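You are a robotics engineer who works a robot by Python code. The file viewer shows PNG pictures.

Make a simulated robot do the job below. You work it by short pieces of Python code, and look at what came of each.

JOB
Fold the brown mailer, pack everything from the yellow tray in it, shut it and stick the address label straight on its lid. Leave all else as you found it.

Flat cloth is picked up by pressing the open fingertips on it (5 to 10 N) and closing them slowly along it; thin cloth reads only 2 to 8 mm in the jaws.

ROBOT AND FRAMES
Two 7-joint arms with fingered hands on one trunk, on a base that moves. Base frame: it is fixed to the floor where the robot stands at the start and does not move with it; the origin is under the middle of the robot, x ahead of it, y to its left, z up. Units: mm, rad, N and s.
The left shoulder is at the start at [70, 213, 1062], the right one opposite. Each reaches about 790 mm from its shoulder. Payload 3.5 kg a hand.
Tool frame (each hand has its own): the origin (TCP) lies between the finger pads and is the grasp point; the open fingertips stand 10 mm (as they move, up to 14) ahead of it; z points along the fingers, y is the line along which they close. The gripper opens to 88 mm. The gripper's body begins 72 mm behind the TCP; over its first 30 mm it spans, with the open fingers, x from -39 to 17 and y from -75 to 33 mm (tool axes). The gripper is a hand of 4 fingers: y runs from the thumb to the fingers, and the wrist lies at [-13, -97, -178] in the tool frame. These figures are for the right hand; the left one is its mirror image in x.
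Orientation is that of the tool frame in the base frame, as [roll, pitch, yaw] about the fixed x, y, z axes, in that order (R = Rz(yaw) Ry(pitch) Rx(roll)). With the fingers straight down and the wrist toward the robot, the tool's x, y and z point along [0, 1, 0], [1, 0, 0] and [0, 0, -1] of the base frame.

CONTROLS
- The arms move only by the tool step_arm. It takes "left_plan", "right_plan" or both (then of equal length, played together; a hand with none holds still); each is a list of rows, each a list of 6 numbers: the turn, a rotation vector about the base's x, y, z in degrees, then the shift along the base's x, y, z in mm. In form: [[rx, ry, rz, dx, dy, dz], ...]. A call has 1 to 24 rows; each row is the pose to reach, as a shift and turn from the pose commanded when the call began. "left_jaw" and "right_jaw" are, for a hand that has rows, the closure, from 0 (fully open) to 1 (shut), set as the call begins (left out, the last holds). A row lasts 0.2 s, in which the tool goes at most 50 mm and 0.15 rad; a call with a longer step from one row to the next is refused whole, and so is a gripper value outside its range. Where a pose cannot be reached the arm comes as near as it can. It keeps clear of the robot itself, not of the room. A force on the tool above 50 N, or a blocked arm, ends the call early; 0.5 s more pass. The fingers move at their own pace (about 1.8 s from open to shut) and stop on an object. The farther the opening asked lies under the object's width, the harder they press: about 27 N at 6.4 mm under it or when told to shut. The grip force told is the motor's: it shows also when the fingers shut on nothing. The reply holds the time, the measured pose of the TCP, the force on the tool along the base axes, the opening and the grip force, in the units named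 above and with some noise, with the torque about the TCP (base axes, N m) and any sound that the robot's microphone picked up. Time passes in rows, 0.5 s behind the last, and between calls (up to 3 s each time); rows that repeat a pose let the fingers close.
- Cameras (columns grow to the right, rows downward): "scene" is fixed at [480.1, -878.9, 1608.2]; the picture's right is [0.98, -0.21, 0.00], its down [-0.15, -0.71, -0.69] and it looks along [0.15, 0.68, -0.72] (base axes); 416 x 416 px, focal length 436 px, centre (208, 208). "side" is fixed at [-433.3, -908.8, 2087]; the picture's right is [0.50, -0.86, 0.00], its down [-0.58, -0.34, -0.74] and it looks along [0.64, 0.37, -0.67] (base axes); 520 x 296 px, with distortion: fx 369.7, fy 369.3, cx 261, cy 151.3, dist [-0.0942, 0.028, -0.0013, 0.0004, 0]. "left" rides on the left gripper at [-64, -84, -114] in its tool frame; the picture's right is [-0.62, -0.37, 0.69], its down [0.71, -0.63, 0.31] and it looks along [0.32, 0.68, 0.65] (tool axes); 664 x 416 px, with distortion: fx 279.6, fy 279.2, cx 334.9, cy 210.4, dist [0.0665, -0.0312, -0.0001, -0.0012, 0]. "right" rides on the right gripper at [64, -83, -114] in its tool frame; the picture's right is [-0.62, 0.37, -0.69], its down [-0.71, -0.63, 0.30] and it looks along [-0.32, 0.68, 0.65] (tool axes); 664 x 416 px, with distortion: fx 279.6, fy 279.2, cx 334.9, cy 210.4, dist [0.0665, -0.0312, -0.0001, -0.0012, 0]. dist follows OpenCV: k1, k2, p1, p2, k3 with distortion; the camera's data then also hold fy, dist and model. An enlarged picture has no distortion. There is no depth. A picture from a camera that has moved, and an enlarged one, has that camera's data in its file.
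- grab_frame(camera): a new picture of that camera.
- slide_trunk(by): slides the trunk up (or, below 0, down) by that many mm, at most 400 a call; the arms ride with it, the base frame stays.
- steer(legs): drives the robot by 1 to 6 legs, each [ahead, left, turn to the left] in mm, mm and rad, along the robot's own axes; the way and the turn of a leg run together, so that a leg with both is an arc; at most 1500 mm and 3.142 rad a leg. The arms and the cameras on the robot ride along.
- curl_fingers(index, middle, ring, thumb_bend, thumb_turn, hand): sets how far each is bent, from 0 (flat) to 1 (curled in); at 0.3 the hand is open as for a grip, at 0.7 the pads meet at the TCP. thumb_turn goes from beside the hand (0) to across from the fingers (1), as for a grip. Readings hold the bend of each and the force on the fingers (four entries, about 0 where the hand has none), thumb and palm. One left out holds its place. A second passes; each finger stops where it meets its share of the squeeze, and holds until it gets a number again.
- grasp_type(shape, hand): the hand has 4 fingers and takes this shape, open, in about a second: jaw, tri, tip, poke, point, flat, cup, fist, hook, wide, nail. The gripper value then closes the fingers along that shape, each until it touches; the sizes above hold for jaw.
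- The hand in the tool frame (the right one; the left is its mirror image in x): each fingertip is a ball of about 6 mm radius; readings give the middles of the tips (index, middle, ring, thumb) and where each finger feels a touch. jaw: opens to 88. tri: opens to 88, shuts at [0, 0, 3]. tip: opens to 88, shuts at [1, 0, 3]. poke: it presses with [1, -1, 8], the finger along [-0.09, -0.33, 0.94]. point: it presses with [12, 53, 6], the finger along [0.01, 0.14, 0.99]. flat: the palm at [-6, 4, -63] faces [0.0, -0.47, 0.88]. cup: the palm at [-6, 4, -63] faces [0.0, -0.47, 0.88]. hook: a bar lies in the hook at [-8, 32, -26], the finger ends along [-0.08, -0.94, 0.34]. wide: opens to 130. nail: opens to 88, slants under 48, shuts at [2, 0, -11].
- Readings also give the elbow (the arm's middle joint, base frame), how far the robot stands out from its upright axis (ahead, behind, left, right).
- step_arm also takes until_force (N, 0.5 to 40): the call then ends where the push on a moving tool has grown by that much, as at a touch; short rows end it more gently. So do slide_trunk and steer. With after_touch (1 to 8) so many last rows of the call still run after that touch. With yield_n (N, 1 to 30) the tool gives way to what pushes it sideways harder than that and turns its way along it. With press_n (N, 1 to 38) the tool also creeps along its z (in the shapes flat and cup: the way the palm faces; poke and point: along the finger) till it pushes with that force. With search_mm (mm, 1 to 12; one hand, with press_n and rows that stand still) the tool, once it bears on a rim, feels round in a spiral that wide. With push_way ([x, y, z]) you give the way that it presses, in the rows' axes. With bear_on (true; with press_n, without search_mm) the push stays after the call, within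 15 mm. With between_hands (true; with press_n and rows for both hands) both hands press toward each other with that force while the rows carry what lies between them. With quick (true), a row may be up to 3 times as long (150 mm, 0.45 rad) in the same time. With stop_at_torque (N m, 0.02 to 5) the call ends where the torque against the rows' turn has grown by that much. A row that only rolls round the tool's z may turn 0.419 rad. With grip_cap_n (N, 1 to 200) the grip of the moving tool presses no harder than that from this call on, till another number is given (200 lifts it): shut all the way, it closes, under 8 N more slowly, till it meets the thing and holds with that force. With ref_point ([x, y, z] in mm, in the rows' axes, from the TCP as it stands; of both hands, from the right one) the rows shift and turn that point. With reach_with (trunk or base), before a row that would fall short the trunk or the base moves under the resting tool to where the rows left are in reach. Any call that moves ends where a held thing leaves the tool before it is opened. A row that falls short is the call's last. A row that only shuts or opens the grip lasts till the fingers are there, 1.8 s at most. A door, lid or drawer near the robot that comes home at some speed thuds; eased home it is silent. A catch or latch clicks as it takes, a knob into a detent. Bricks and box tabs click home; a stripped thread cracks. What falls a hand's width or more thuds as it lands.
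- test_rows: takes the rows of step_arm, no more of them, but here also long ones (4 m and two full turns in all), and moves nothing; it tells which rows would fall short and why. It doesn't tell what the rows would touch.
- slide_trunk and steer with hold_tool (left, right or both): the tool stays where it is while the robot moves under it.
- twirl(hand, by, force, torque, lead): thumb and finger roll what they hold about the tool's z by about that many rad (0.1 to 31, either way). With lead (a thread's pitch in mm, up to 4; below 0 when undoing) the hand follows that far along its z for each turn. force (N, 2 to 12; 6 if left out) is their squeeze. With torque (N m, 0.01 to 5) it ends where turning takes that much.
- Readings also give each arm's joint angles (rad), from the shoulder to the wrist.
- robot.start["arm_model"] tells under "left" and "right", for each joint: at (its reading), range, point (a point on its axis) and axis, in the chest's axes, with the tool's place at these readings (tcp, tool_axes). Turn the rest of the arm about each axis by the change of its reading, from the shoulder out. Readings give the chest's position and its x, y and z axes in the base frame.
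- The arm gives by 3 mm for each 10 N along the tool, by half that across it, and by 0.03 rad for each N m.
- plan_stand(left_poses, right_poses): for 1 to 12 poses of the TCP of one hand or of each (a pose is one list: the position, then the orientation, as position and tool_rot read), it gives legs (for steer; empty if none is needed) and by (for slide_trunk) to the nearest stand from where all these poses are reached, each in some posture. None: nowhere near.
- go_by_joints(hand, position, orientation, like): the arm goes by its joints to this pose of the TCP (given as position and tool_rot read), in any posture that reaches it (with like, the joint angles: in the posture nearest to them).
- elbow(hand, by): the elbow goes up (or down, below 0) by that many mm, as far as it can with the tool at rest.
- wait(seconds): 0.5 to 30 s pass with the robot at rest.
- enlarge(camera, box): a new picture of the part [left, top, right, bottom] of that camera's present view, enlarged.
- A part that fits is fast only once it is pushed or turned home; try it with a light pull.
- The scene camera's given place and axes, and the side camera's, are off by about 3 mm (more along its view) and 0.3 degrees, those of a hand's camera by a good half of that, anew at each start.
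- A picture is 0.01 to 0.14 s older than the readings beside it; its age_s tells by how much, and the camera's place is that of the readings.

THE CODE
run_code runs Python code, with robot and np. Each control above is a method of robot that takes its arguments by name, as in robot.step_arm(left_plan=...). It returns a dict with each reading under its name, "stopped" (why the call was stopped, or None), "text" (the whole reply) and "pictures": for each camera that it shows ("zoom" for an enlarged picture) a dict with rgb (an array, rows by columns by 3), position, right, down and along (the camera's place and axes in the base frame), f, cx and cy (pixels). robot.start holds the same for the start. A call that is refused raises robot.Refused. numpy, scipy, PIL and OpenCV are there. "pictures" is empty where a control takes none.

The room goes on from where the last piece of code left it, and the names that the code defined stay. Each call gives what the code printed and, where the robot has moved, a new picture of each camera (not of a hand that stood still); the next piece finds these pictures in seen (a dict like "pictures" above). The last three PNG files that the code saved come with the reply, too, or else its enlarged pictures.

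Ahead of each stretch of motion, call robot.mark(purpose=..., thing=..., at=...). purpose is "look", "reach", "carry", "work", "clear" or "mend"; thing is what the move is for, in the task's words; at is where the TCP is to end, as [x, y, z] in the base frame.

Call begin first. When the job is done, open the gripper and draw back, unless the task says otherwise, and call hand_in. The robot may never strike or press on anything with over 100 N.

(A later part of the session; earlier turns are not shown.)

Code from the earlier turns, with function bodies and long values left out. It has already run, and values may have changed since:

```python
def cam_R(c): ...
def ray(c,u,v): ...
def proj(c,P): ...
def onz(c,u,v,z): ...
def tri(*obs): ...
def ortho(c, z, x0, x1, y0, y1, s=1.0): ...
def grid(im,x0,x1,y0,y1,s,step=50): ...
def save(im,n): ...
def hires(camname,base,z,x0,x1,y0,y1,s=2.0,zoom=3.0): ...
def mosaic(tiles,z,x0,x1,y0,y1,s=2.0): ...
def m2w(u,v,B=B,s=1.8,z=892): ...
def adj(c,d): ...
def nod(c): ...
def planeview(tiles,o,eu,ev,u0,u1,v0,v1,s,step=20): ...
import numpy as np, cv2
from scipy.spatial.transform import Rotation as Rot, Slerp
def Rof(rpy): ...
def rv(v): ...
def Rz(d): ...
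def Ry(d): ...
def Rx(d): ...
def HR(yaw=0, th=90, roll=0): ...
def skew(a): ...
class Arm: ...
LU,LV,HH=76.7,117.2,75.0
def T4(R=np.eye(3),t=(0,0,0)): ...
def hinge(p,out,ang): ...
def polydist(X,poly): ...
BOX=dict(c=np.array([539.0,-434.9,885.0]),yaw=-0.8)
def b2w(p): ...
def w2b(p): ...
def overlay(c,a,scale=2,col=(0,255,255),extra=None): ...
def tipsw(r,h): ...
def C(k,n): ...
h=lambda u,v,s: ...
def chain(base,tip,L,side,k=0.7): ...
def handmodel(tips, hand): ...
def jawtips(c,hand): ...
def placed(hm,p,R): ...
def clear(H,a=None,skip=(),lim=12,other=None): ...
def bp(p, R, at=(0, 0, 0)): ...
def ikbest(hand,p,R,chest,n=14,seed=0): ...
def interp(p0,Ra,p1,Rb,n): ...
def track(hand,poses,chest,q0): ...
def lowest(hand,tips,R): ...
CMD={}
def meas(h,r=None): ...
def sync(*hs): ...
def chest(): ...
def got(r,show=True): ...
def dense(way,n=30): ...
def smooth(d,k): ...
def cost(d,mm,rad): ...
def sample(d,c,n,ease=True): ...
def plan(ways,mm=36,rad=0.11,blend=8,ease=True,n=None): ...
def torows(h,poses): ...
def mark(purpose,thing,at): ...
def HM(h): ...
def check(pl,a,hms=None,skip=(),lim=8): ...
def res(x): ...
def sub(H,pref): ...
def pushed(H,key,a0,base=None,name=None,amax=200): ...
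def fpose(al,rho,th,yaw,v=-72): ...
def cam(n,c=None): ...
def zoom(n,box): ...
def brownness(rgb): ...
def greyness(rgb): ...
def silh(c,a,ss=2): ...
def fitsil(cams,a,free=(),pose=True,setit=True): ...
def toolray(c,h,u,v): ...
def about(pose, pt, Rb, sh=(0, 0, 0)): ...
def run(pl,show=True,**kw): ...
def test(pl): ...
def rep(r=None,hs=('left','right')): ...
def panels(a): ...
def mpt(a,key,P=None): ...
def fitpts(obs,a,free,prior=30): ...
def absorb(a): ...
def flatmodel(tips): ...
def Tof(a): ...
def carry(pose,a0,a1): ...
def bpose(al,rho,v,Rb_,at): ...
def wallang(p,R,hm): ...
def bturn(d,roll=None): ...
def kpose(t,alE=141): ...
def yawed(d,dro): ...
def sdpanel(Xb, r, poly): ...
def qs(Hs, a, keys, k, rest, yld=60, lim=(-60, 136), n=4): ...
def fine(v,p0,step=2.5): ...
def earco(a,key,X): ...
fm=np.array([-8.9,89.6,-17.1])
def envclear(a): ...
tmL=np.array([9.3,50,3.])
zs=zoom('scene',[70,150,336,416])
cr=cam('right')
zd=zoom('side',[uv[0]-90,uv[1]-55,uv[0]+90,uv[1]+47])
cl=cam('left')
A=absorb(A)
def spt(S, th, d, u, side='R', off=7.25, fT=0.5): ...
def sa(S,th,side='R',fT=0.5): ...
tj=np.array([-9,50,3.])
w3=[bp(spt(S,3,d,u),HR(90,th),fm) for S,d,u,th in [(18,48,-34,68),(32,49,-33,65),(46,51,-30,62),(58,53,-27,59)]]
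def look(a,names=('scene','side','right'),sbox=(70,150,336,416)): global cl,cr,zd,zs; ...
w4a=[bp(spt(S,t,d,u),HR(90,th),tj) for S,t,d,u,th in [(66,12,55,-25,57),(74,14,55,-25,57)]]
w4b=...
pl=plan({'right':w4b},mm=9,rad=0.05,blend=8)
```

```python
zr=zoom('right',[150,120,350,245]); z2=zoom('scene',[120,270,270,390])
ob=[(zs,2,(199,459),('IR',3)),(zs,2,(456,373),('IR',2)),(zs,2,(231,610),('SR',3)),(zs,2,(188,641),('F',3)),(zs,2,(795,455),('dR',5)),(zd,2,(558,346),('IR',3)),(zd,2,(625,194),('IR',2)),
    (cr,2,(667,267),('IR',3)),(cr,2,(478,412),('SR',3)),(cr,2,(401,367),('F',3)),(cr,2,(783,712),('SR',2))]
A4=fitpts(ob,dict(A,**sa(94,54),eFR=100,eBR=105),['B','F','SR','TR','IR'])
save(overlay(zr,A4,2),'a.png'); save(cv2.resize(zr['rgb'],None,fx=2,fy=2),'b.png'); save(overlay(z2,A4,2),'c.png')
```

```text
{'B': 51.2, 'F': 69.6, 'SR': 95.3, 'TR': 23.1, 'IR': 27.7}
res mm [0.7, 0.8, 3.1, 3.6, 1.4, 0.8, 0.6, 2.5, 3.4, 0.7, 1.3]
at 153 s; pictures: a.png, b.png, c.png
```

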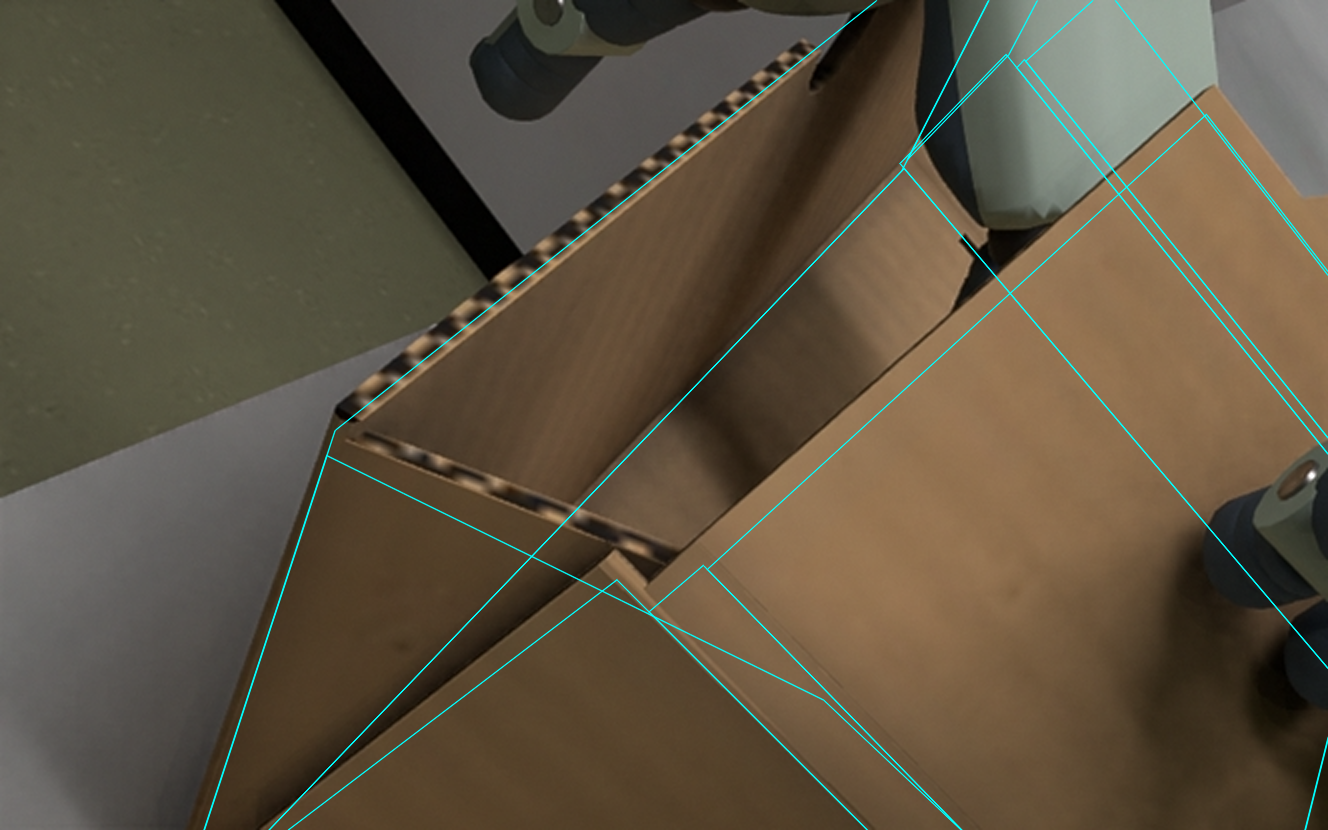

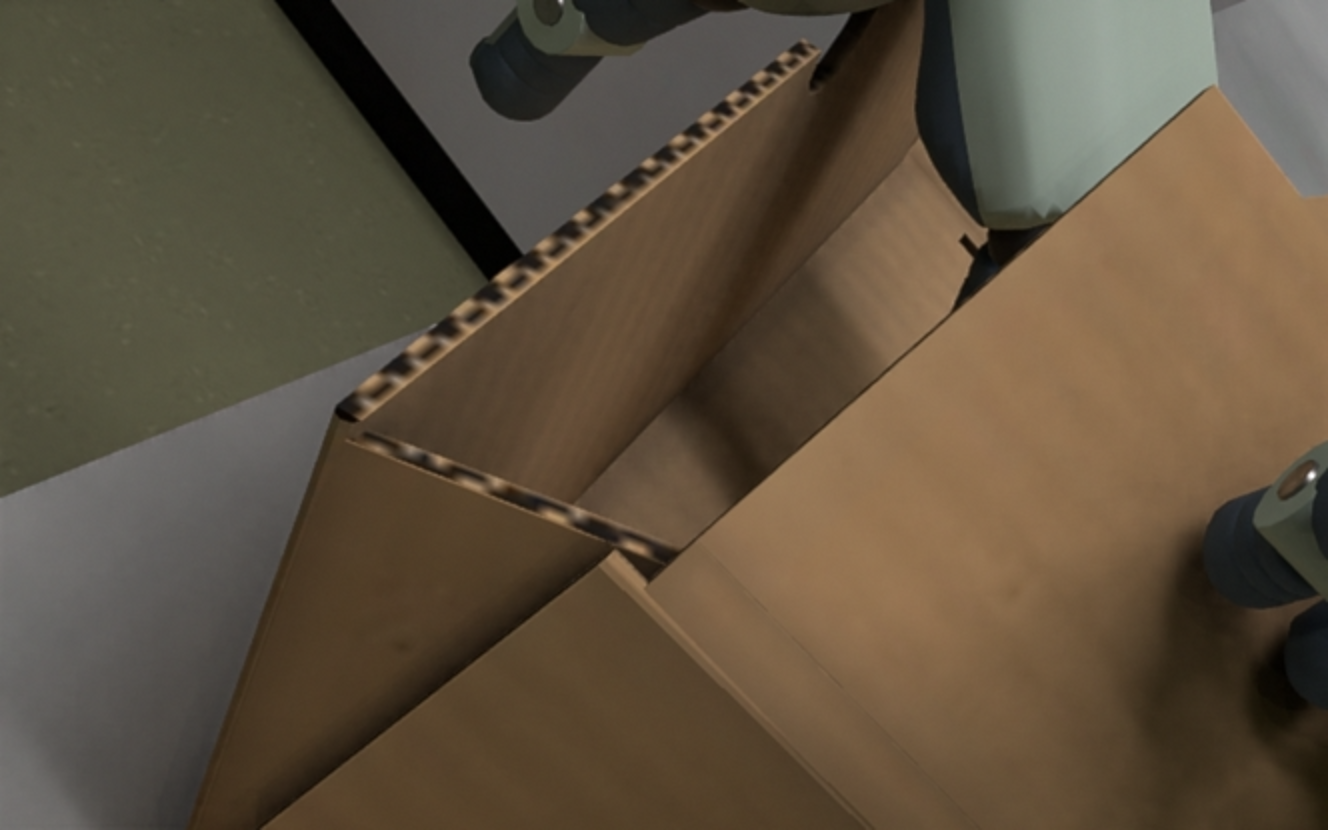

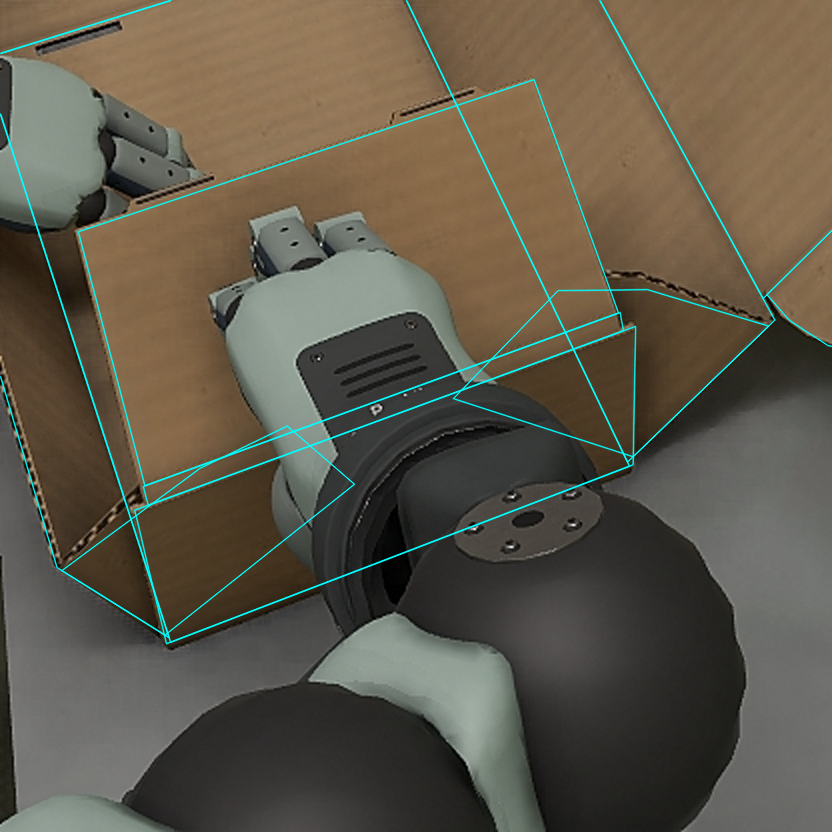

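```python
A=dict(A4,eFR=108,eBR=110,lid=1)
def lidpt(a,l,v,off):
    # point at l along lid+tuck from the lid crease, off along the outer normal
    dr=lambda x:np.array([np.cos(np.radians(x)),0,np.sin(np.radians(x))]); B=a['B']; L=B+a.get('lid',0); K=L+a.get('tuck',0)
    p=np.array([LU,v,-1.2])+HH*dr(B)
    return p+(l*dr(L)+off*dr(L-90) if l<=149 else 149*dr(L)+(l-149)*dr(K)+off*dr(K-90))
def RlidL(B,tilt):
    t=np.array([np.cos(np.radians(B)),0,np.sin(np.radians(B))]); n=np.array([np.sin(np.radians(B)),0,-np.cos(np.radians(B))])
    z=-np.array([0,1,0])*np.cos(np.radians(tilt))-t*np.sin(np.radians(tilt)); return np.c_[np.cross(n,z),n,z]
hmLJ=handmodel(jawtips(0,'left'),'left'); hR=placed(HM('right'),*meas('right'))
for tilt in (25,40,55):
  for Bh in (60,72):
    pre=bp(lidpt(A,205,128,26),RlidL(Bh,tilt),tmL); ins=bp(lidpt(A,188,80,16),RlidL(Bh,tilt),tmL)
    aE=dict(A,B=87,lid=4,tuck=2); end=bp(lidpt(aE,188,80,7.3),RlidL(Bh+22,tilt),tmL)
    out=[]
    for q,a_ in ((pre,A),(ins,A),(end,aE)):
        s=ikbest('left',*q,chest(),n=6); out.append((round(s[0][0],2) if s else None, clear(placed(hmLJ,*q),a_,(),14,hR)))
    print(tilt,Bh,out, 'rot',np.degrees(np.linalg.norm(Rot.from_matrix(pre[1]@CMD['left'][1].T).as_rotvec())).round())
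```

```text
25 60 [(np.float64(0.5), {}), (np.float64(0.78), {'tuck': ('middle2', -0.1)}), (np.float64(0.28), {'tuck': ('middle2', -4.3)})] rot 78.0
25 72 [(np.float64(0.81), {}), (np.float64(0.79), {'tuck': ('index2', -4.9)}), (np.float64(0.26), {'tuck': ('middle2', -6.5)})] rot 73.0
40 60 [(None, {}), (np.float64(0.23), {'tuck': ('middle2', -1.2)}), (np.float64(0.2), {'tuck': ('middle2', -3.7)})] rot 65.0
40 72 [(np.float64(0.66), {}), (np.float64(0.74), {'tuck': ('index2', -7.0)}), (np.float64(0.15), {'tuck': ('middle2', -6.8)})] rot 60.0
55 60 [(None, {}), (None, {'tuck': ('middle1', -3.4)}), (np.float64(0.15), {'tuck': ('middle2', -3.1)})] rot 53.0
55 72 [(np.float64(0.24), {}), (np.float64(0.55), {'tuck': ('index2', -7.9)}), (np.float64(0.09), {'tuck': ('middle2', -8.0)})] rot 46.0
at 153 s; pictures: none, as the robot has not moved
```

```python
p,R=CMD['right']; q1=(p+Rz(BOX['yaw'])@np.array([0,-9,-2.]),R)
pl=plan({'right':[q1]},n=3)
mark('work','right inner panel of the mailer',q1[0])
r=run(pl); print(w2b(tipsw(r,'right')))
A.update(sa(89,58)); A.update(eFR=92)
look(A,('scene','side','right'))
cJ=0.4; tL=jawtips(cJ,'left')[1]; hmL4=handmodel(jawtips(cJ,'left'),'left')
pre=bp(lidpt(A,205,130,24),RlidL(64,30),tL); ins=bp(lidpt(A,186,76,15),RlidL(62,30),tL)
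sync('left'); R_0=CMD['left'][1]; sl=Slerp([0,1],Rot.from_matrix([R_0,pre[1]]))
def wp(p,f): R=sl(f).as_matrix(); return (b2w(p)-R@tL,R)
wL=[wp((-48,22,70),0.0),wp((-25,70,135),0.3),wp((120,140,222),0.8),pre]
plL=plan({'left':wL},mm=36,rad=0.11,blend=10); test(plL)
check(plL,A,{'left':hmL4},lim=14)
```

```text
t 154.5 stopped: None | []
  left box [-82.8   9.6  10.6] rpy [179.5  -1.9  82.7] F [-6.6  2.9 27.9] w 76.4 ff [0.1, 27.8, 0.1, 0.1, 0.5, 0.1] q [2.42, 0.06, 1.08, 2.29, 1.04, 0.18, 0.44]
  right box [ -30.7 -137.4   98.7] rpy [ 166.6    0.1 -170. ] F [ 0.7 -1.2  2.7] w 85.9 ff [0.1, 2.7, 0.0, 0.0, 0.0, 0.0] q [2.34, 0.66, 0.64, 1.62, 0.0, -1.05, -1.62]
[[ -37.3  -88.6  109. ]
 [ -21.3  -86.9  107.3]
 [  -7.5  -88.5  109.2]
 [ -30.2 -186.1   86.6]]
test: every row is in reach
left 15 rows; ik err 0.0 margin 0.22 q end [ 2.   0.3  0.8  0.3  0.3 -1.3  0.3]
   0 {'F': ('thumb2', 6.6)}
   1 {'F': ('thumb3', 3.4)}
   2 {'F': ('thumb3', 12.0)}
at 157 s; pictures: scene, right, side, a.png, b.png, c.png
```

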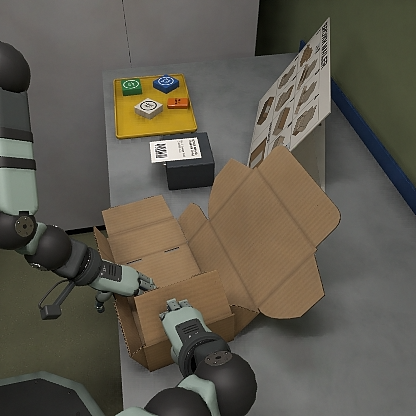

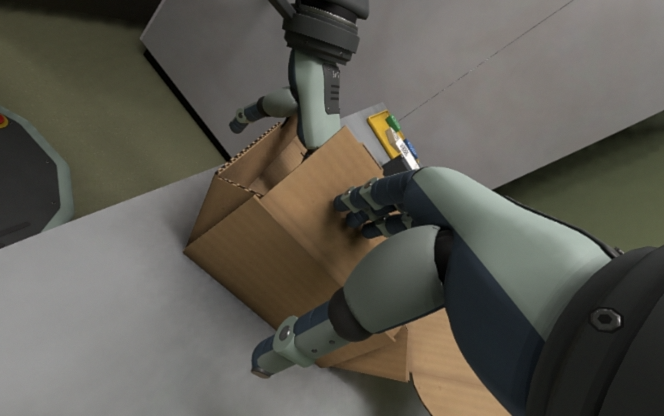

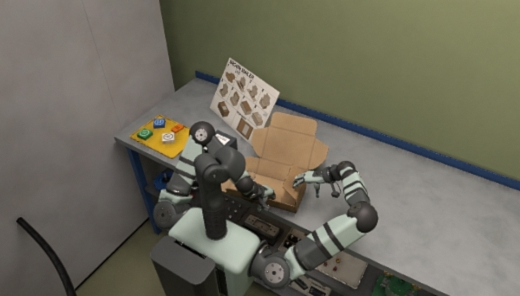

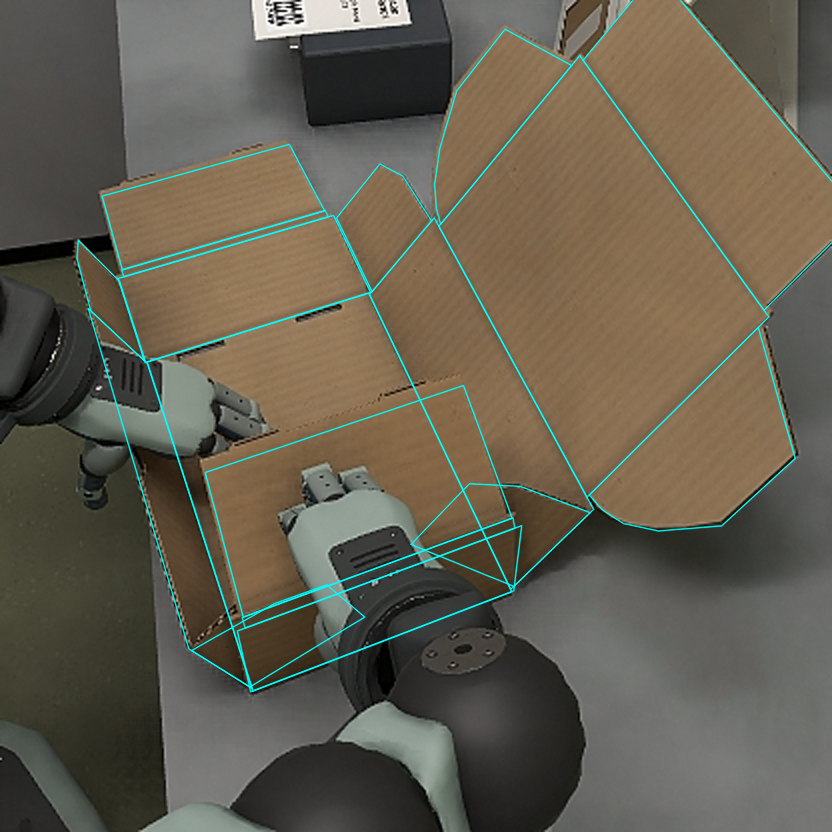

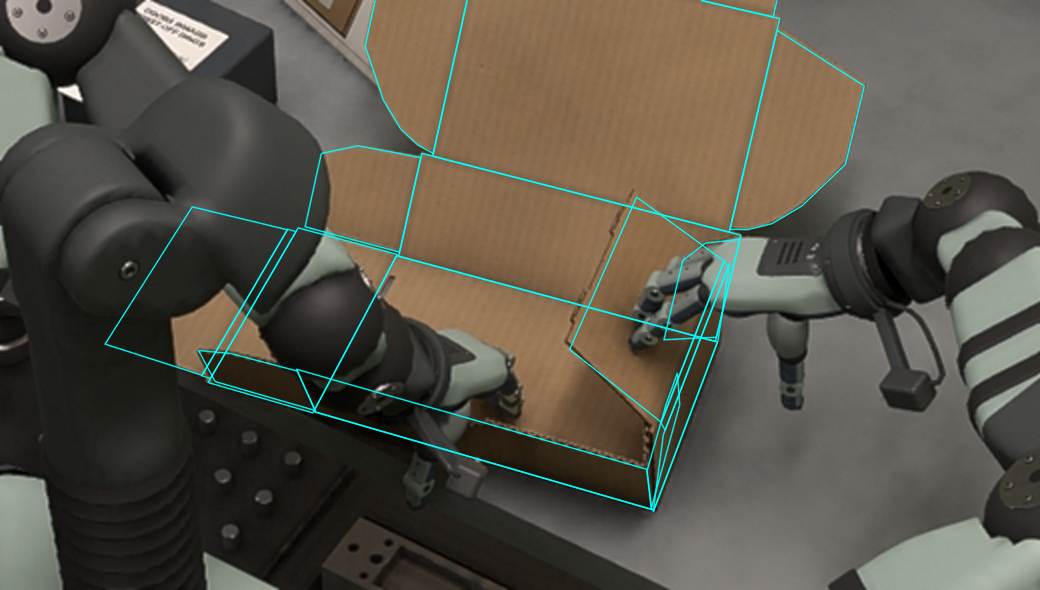

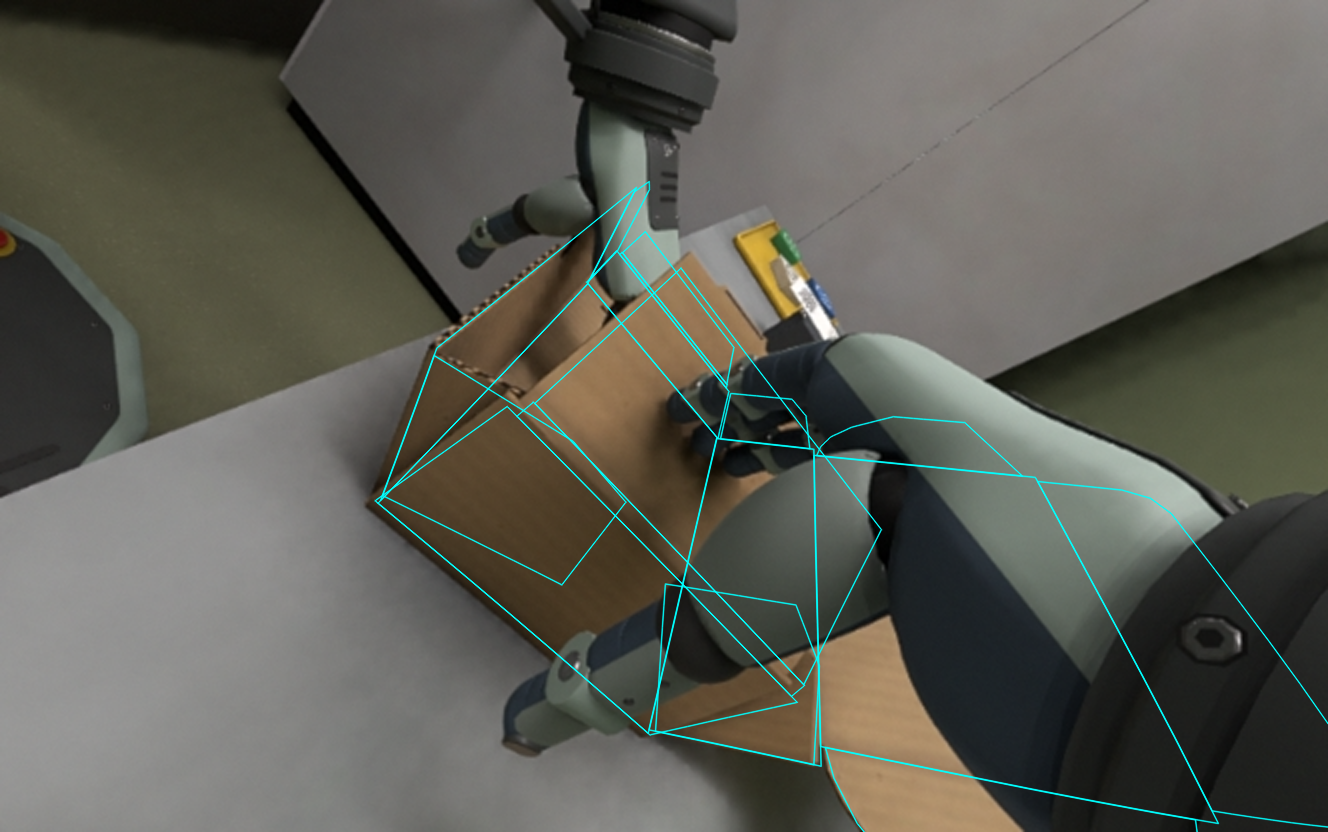

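```python
p,R=CMD['right']; q1=(p+Rz(BOX['yaw'])@np.array([0,9,-9.]),R)
pl=plan({'right':[q1]},n=4); pl['right']+=[q1]*2
mark('work','right inner panel of the mailer',q1[0])
r=run(pl); print(w2b(tipsw(r,'right')))
A.update(sa(93,70)); A.update(eFR=105,eBR=115)
look(A,('scene','side','right'))
```

```text
t 158.5 stopped: None | []
  left box [-83.3   9.7  10.5] rpy [179.6  -2.1  83. ] F [-6.3  3.2 28. ] w 75.8 ff [0.1, 27.3, 0.1, 0.0, 1.1, 0.1] q [2.42, 0.06, 1.08, 2.29, 1.04, 0.18, 0.45]
  right box [ -30.7 -129.3   90. ] rpy [ 166.5    0.2 -169.9] F [-1.7 -2.5  3.9] w 85.9 ff [0.0, 4.4, 0.0, 0.1, 0.0, 0.1] q [2.32, 0.64, 0.65, 1.64, -0.01, -1.02, -1.62]
[[ -37.4  -80.5  100.4]
 [ -21.4  -78.8   98.7]
 [  -7.6  -80.4  100.6]
 [ -30.1 -177.9   77.8]]
at 160 s; pictures: scene, right, side, a.png, b.png, c.png
```

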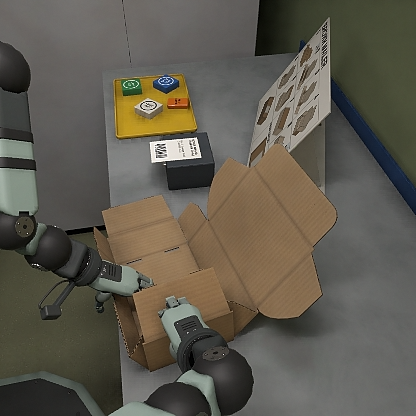

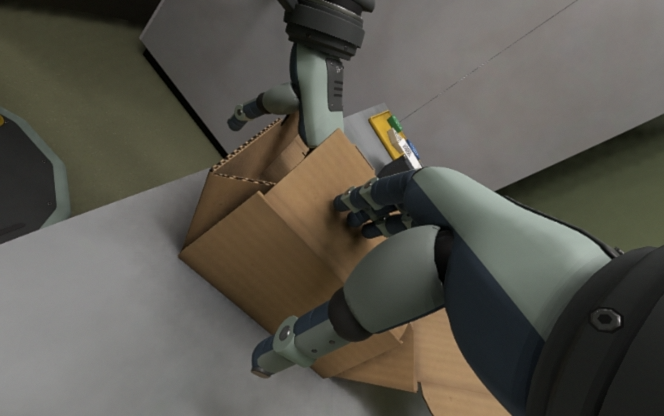

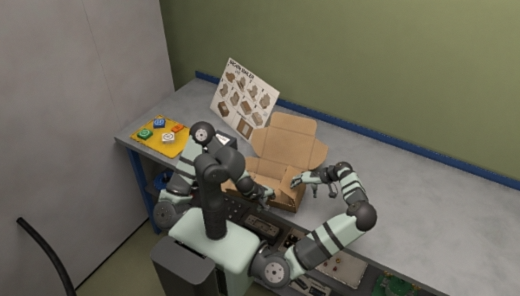

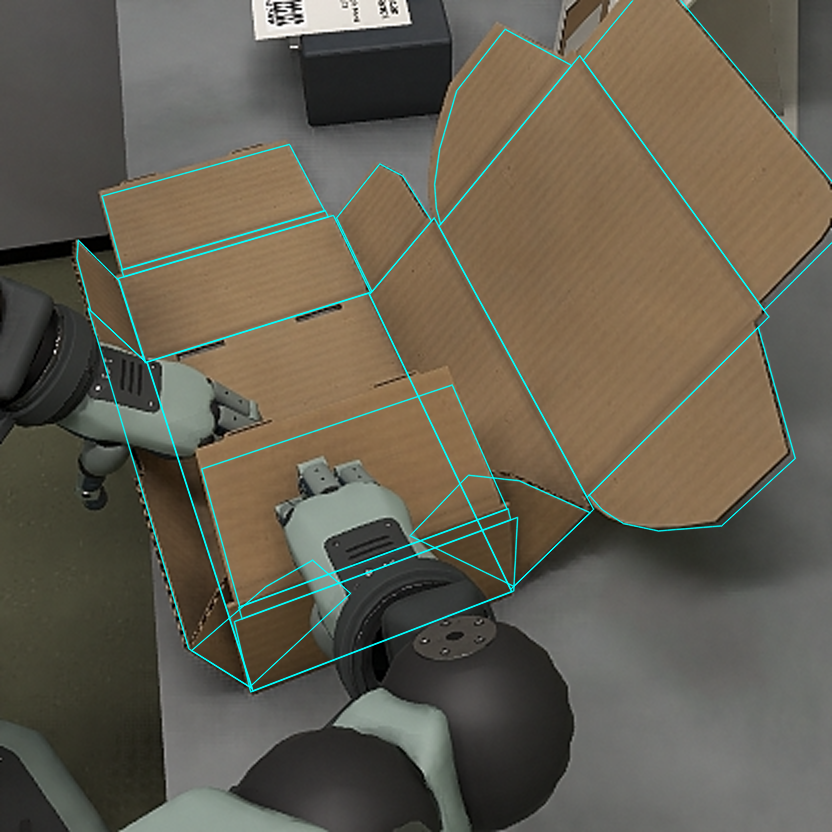

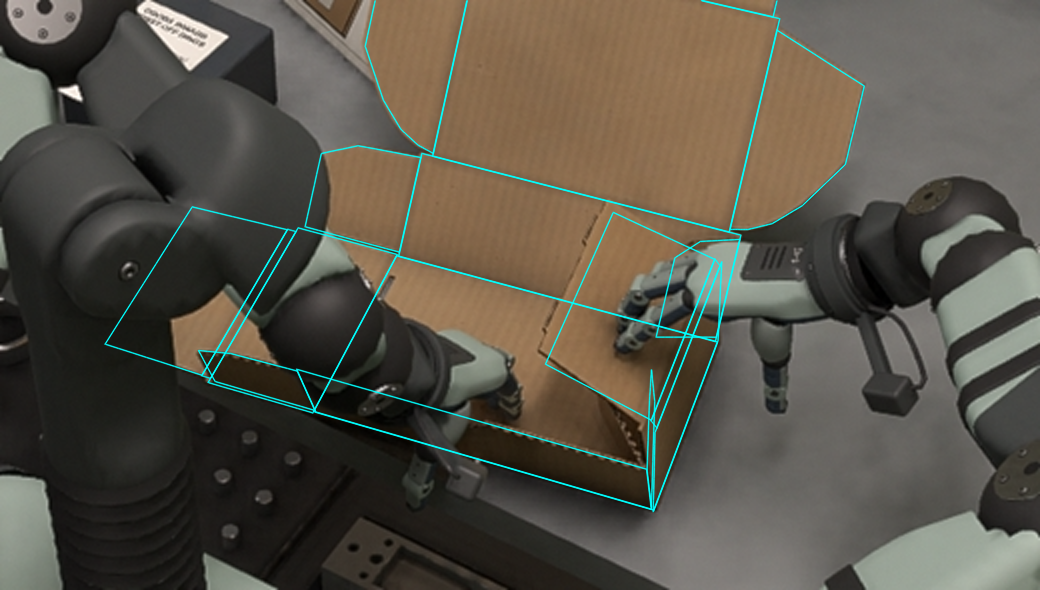

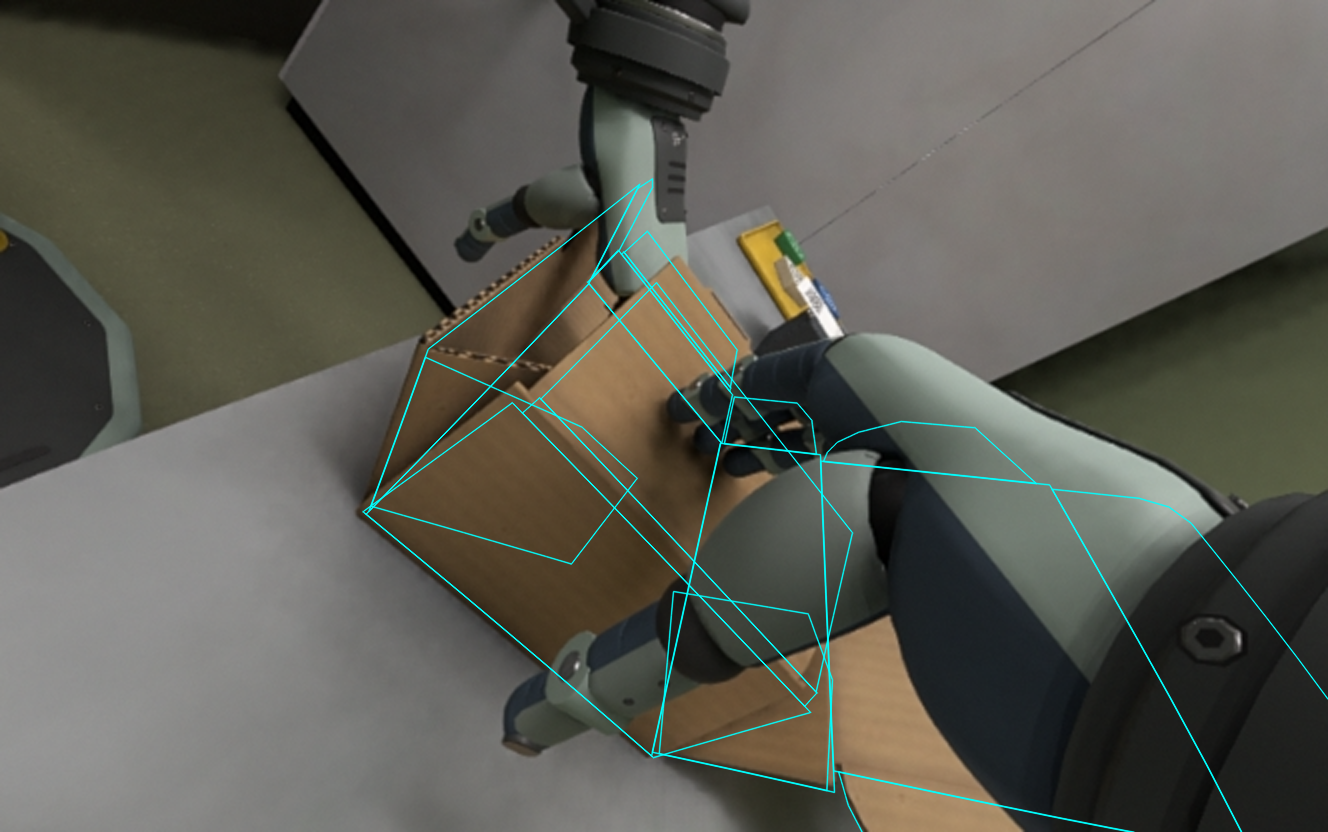

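```python
p,R=CMD['right']; q1=(p+Rz(BOX['yaw'])@np.array([0,-9,-1.5]),R)
pl=plan({'right':[q1]},n=3); pl['right']+=[q1]*3
mark('work','right inner panel of the mailer',q1[0])
r=run(pl); print(w2b(tipsw(r,'right')), Rz(-BOX['yaw'])@np.array(r['right_ft_force']), r['right_touch'])
A.update(sa(93,67)); A.update(eFR=105,eBR=115,B=53)
look(A,('scene','side','right'))
```

```text
t 161.6 stopped: None | []
  left box [-82.8   9.6  10.1] rpy [179.6  -2.1  83. ] F [-5.9  1.8 29. ] w 75.8 ff [0.1, 27.7, 0.0, 0.0, 1.5, 0.0] q [2.42, 0.06, 1.08, 2.29, 1.04, 0.18, 0.45]
  right box [ -30.2 -137.2   89.4] rpy [ 166.4    0.2 -170.1] F [ 1.5 -0.4  4.2] w 85.5 ff [0.0, 4.6, 0.0, 0.0, 0.0, 0.0] q [2.33, 0.65, 0.63, 1.63, -0.01, -1.03, -1.63]
[[ -36.8  -88.4   99.9]
 [ -21.5  -88.3   98.2]
 [  -7.   -88.4  100. ]
 [ -29.8 -185.8   77.1]] [ 1.4 -0.6  4.2] [None, [-6.4, 51.8, 8.9], None, None]
at 163 s; pictures: scene, right, side, a.png, b.png, c.png
```

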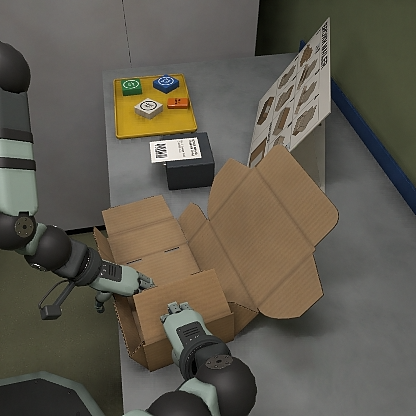

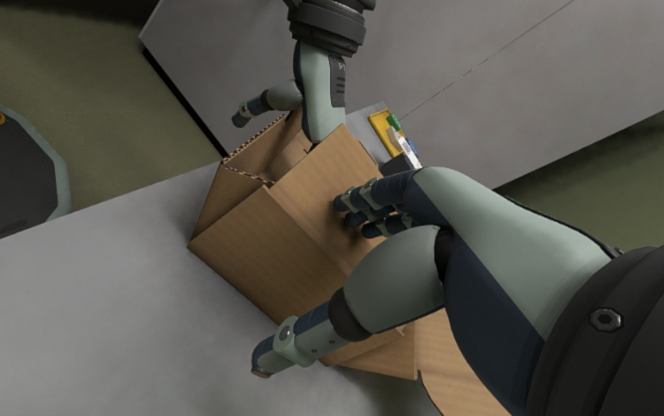

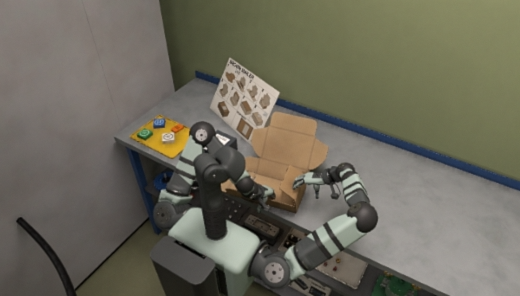

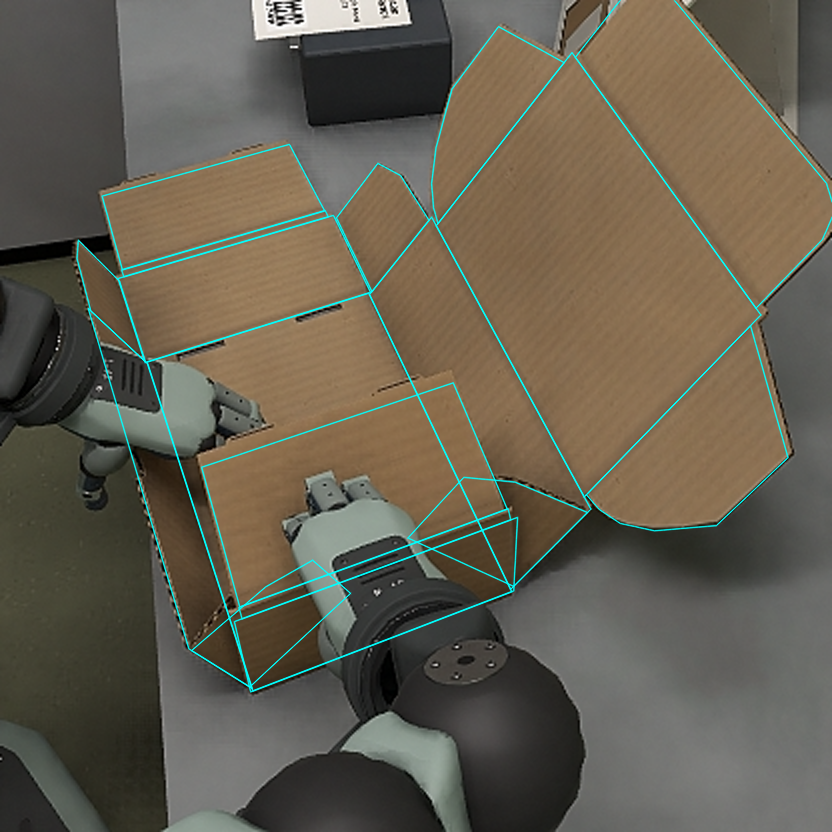

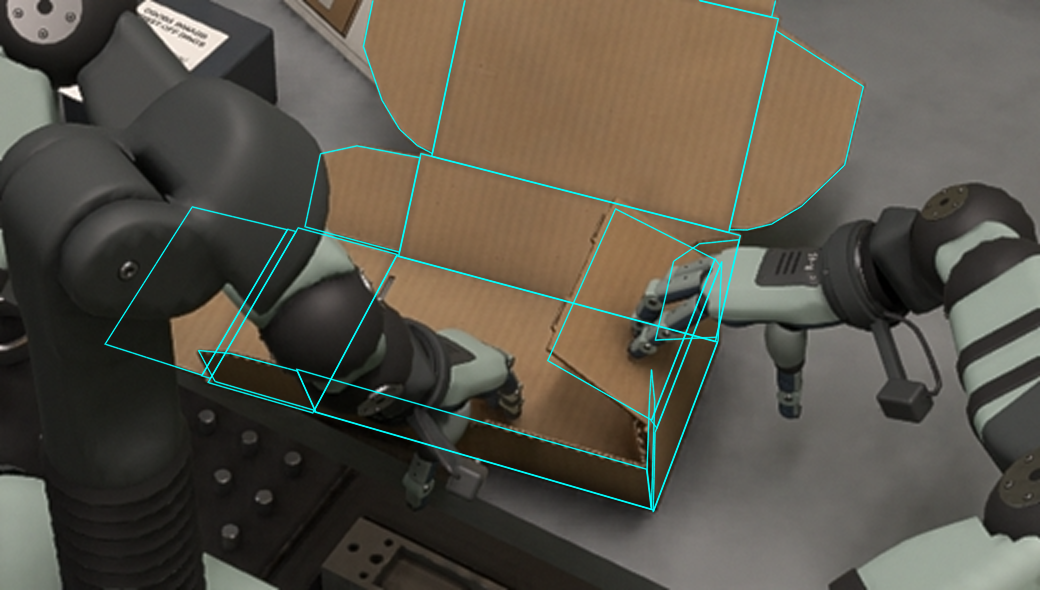

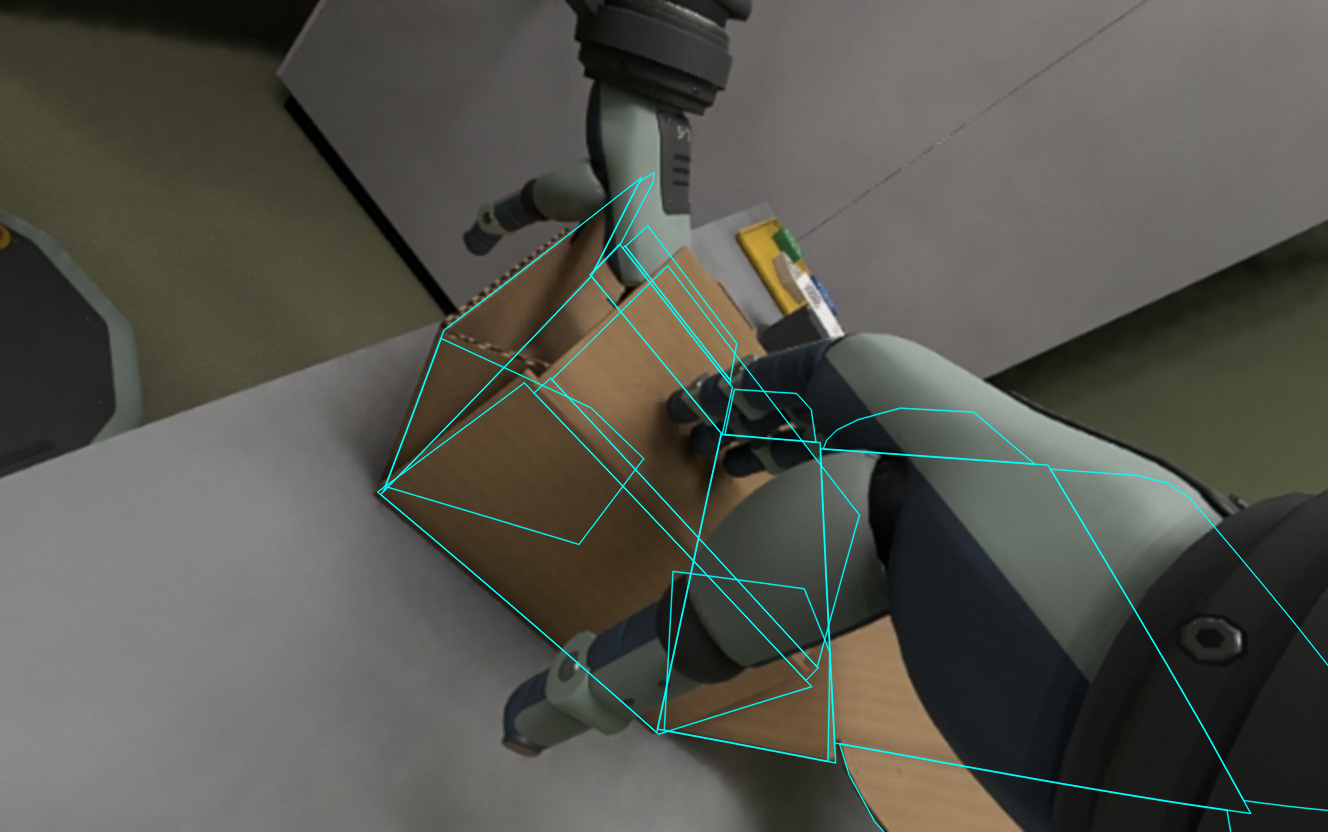

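```python
A.update(sa(96,60)); A.update(eFR=112,eBR=115,B=52.5)
sync('left'); R_0=CMD['left'][1]
pre=bp(lidpt(A,205,130,24),RlidL(64,30),tL); sl=Slerp([0,1],Rot.from_matrix([R_0,pre[1]]))
p0=CMD['left'][0]; Zb=Rz(BOX['yaw'])
w1=[(p0+Zb@np.array([-3,3,30.]),R_0),(p0+Zb@np.array([-6,22,85.]),sl(0.06).as_matrix())]
plL=plan({'left':w1},n=4,ease=False)
mark('reach','lid of the mailer, to pull the back wall upright',pre[0])
if test(plL):
    r=run(plL); sync('left')
    look(A,('scene','side','right'))
```

```text
test: every row is in reach
t 164.3 stopped: None | []
  left box [-91.2  35.2  84.2] rpy [-176.1    1.9   84.1] F [-1.6  0.1 -0.9] w 80.2 ff [0.1, 0.1, 0.1, 0.0, 0.0, 0.0] q [2.6, 0.31, 1.16, 2.32, 1.01, -0.12, 0.33]
  right box [ -28.8 -137.4   85.7] rpy [ 166.7   -0.1 -170. ] F [ 0.  -0.2 -0.2] w 85.7 ff [0.0, 0.1, 0.1, 0.1, 0.1, 0.0] q [2.33, 0.65, 0.63, 1.64, -0.01, -1.03, -1.63]
at 166 s; pictures: scene, right, left, side, a.png, b.png, c.png
```

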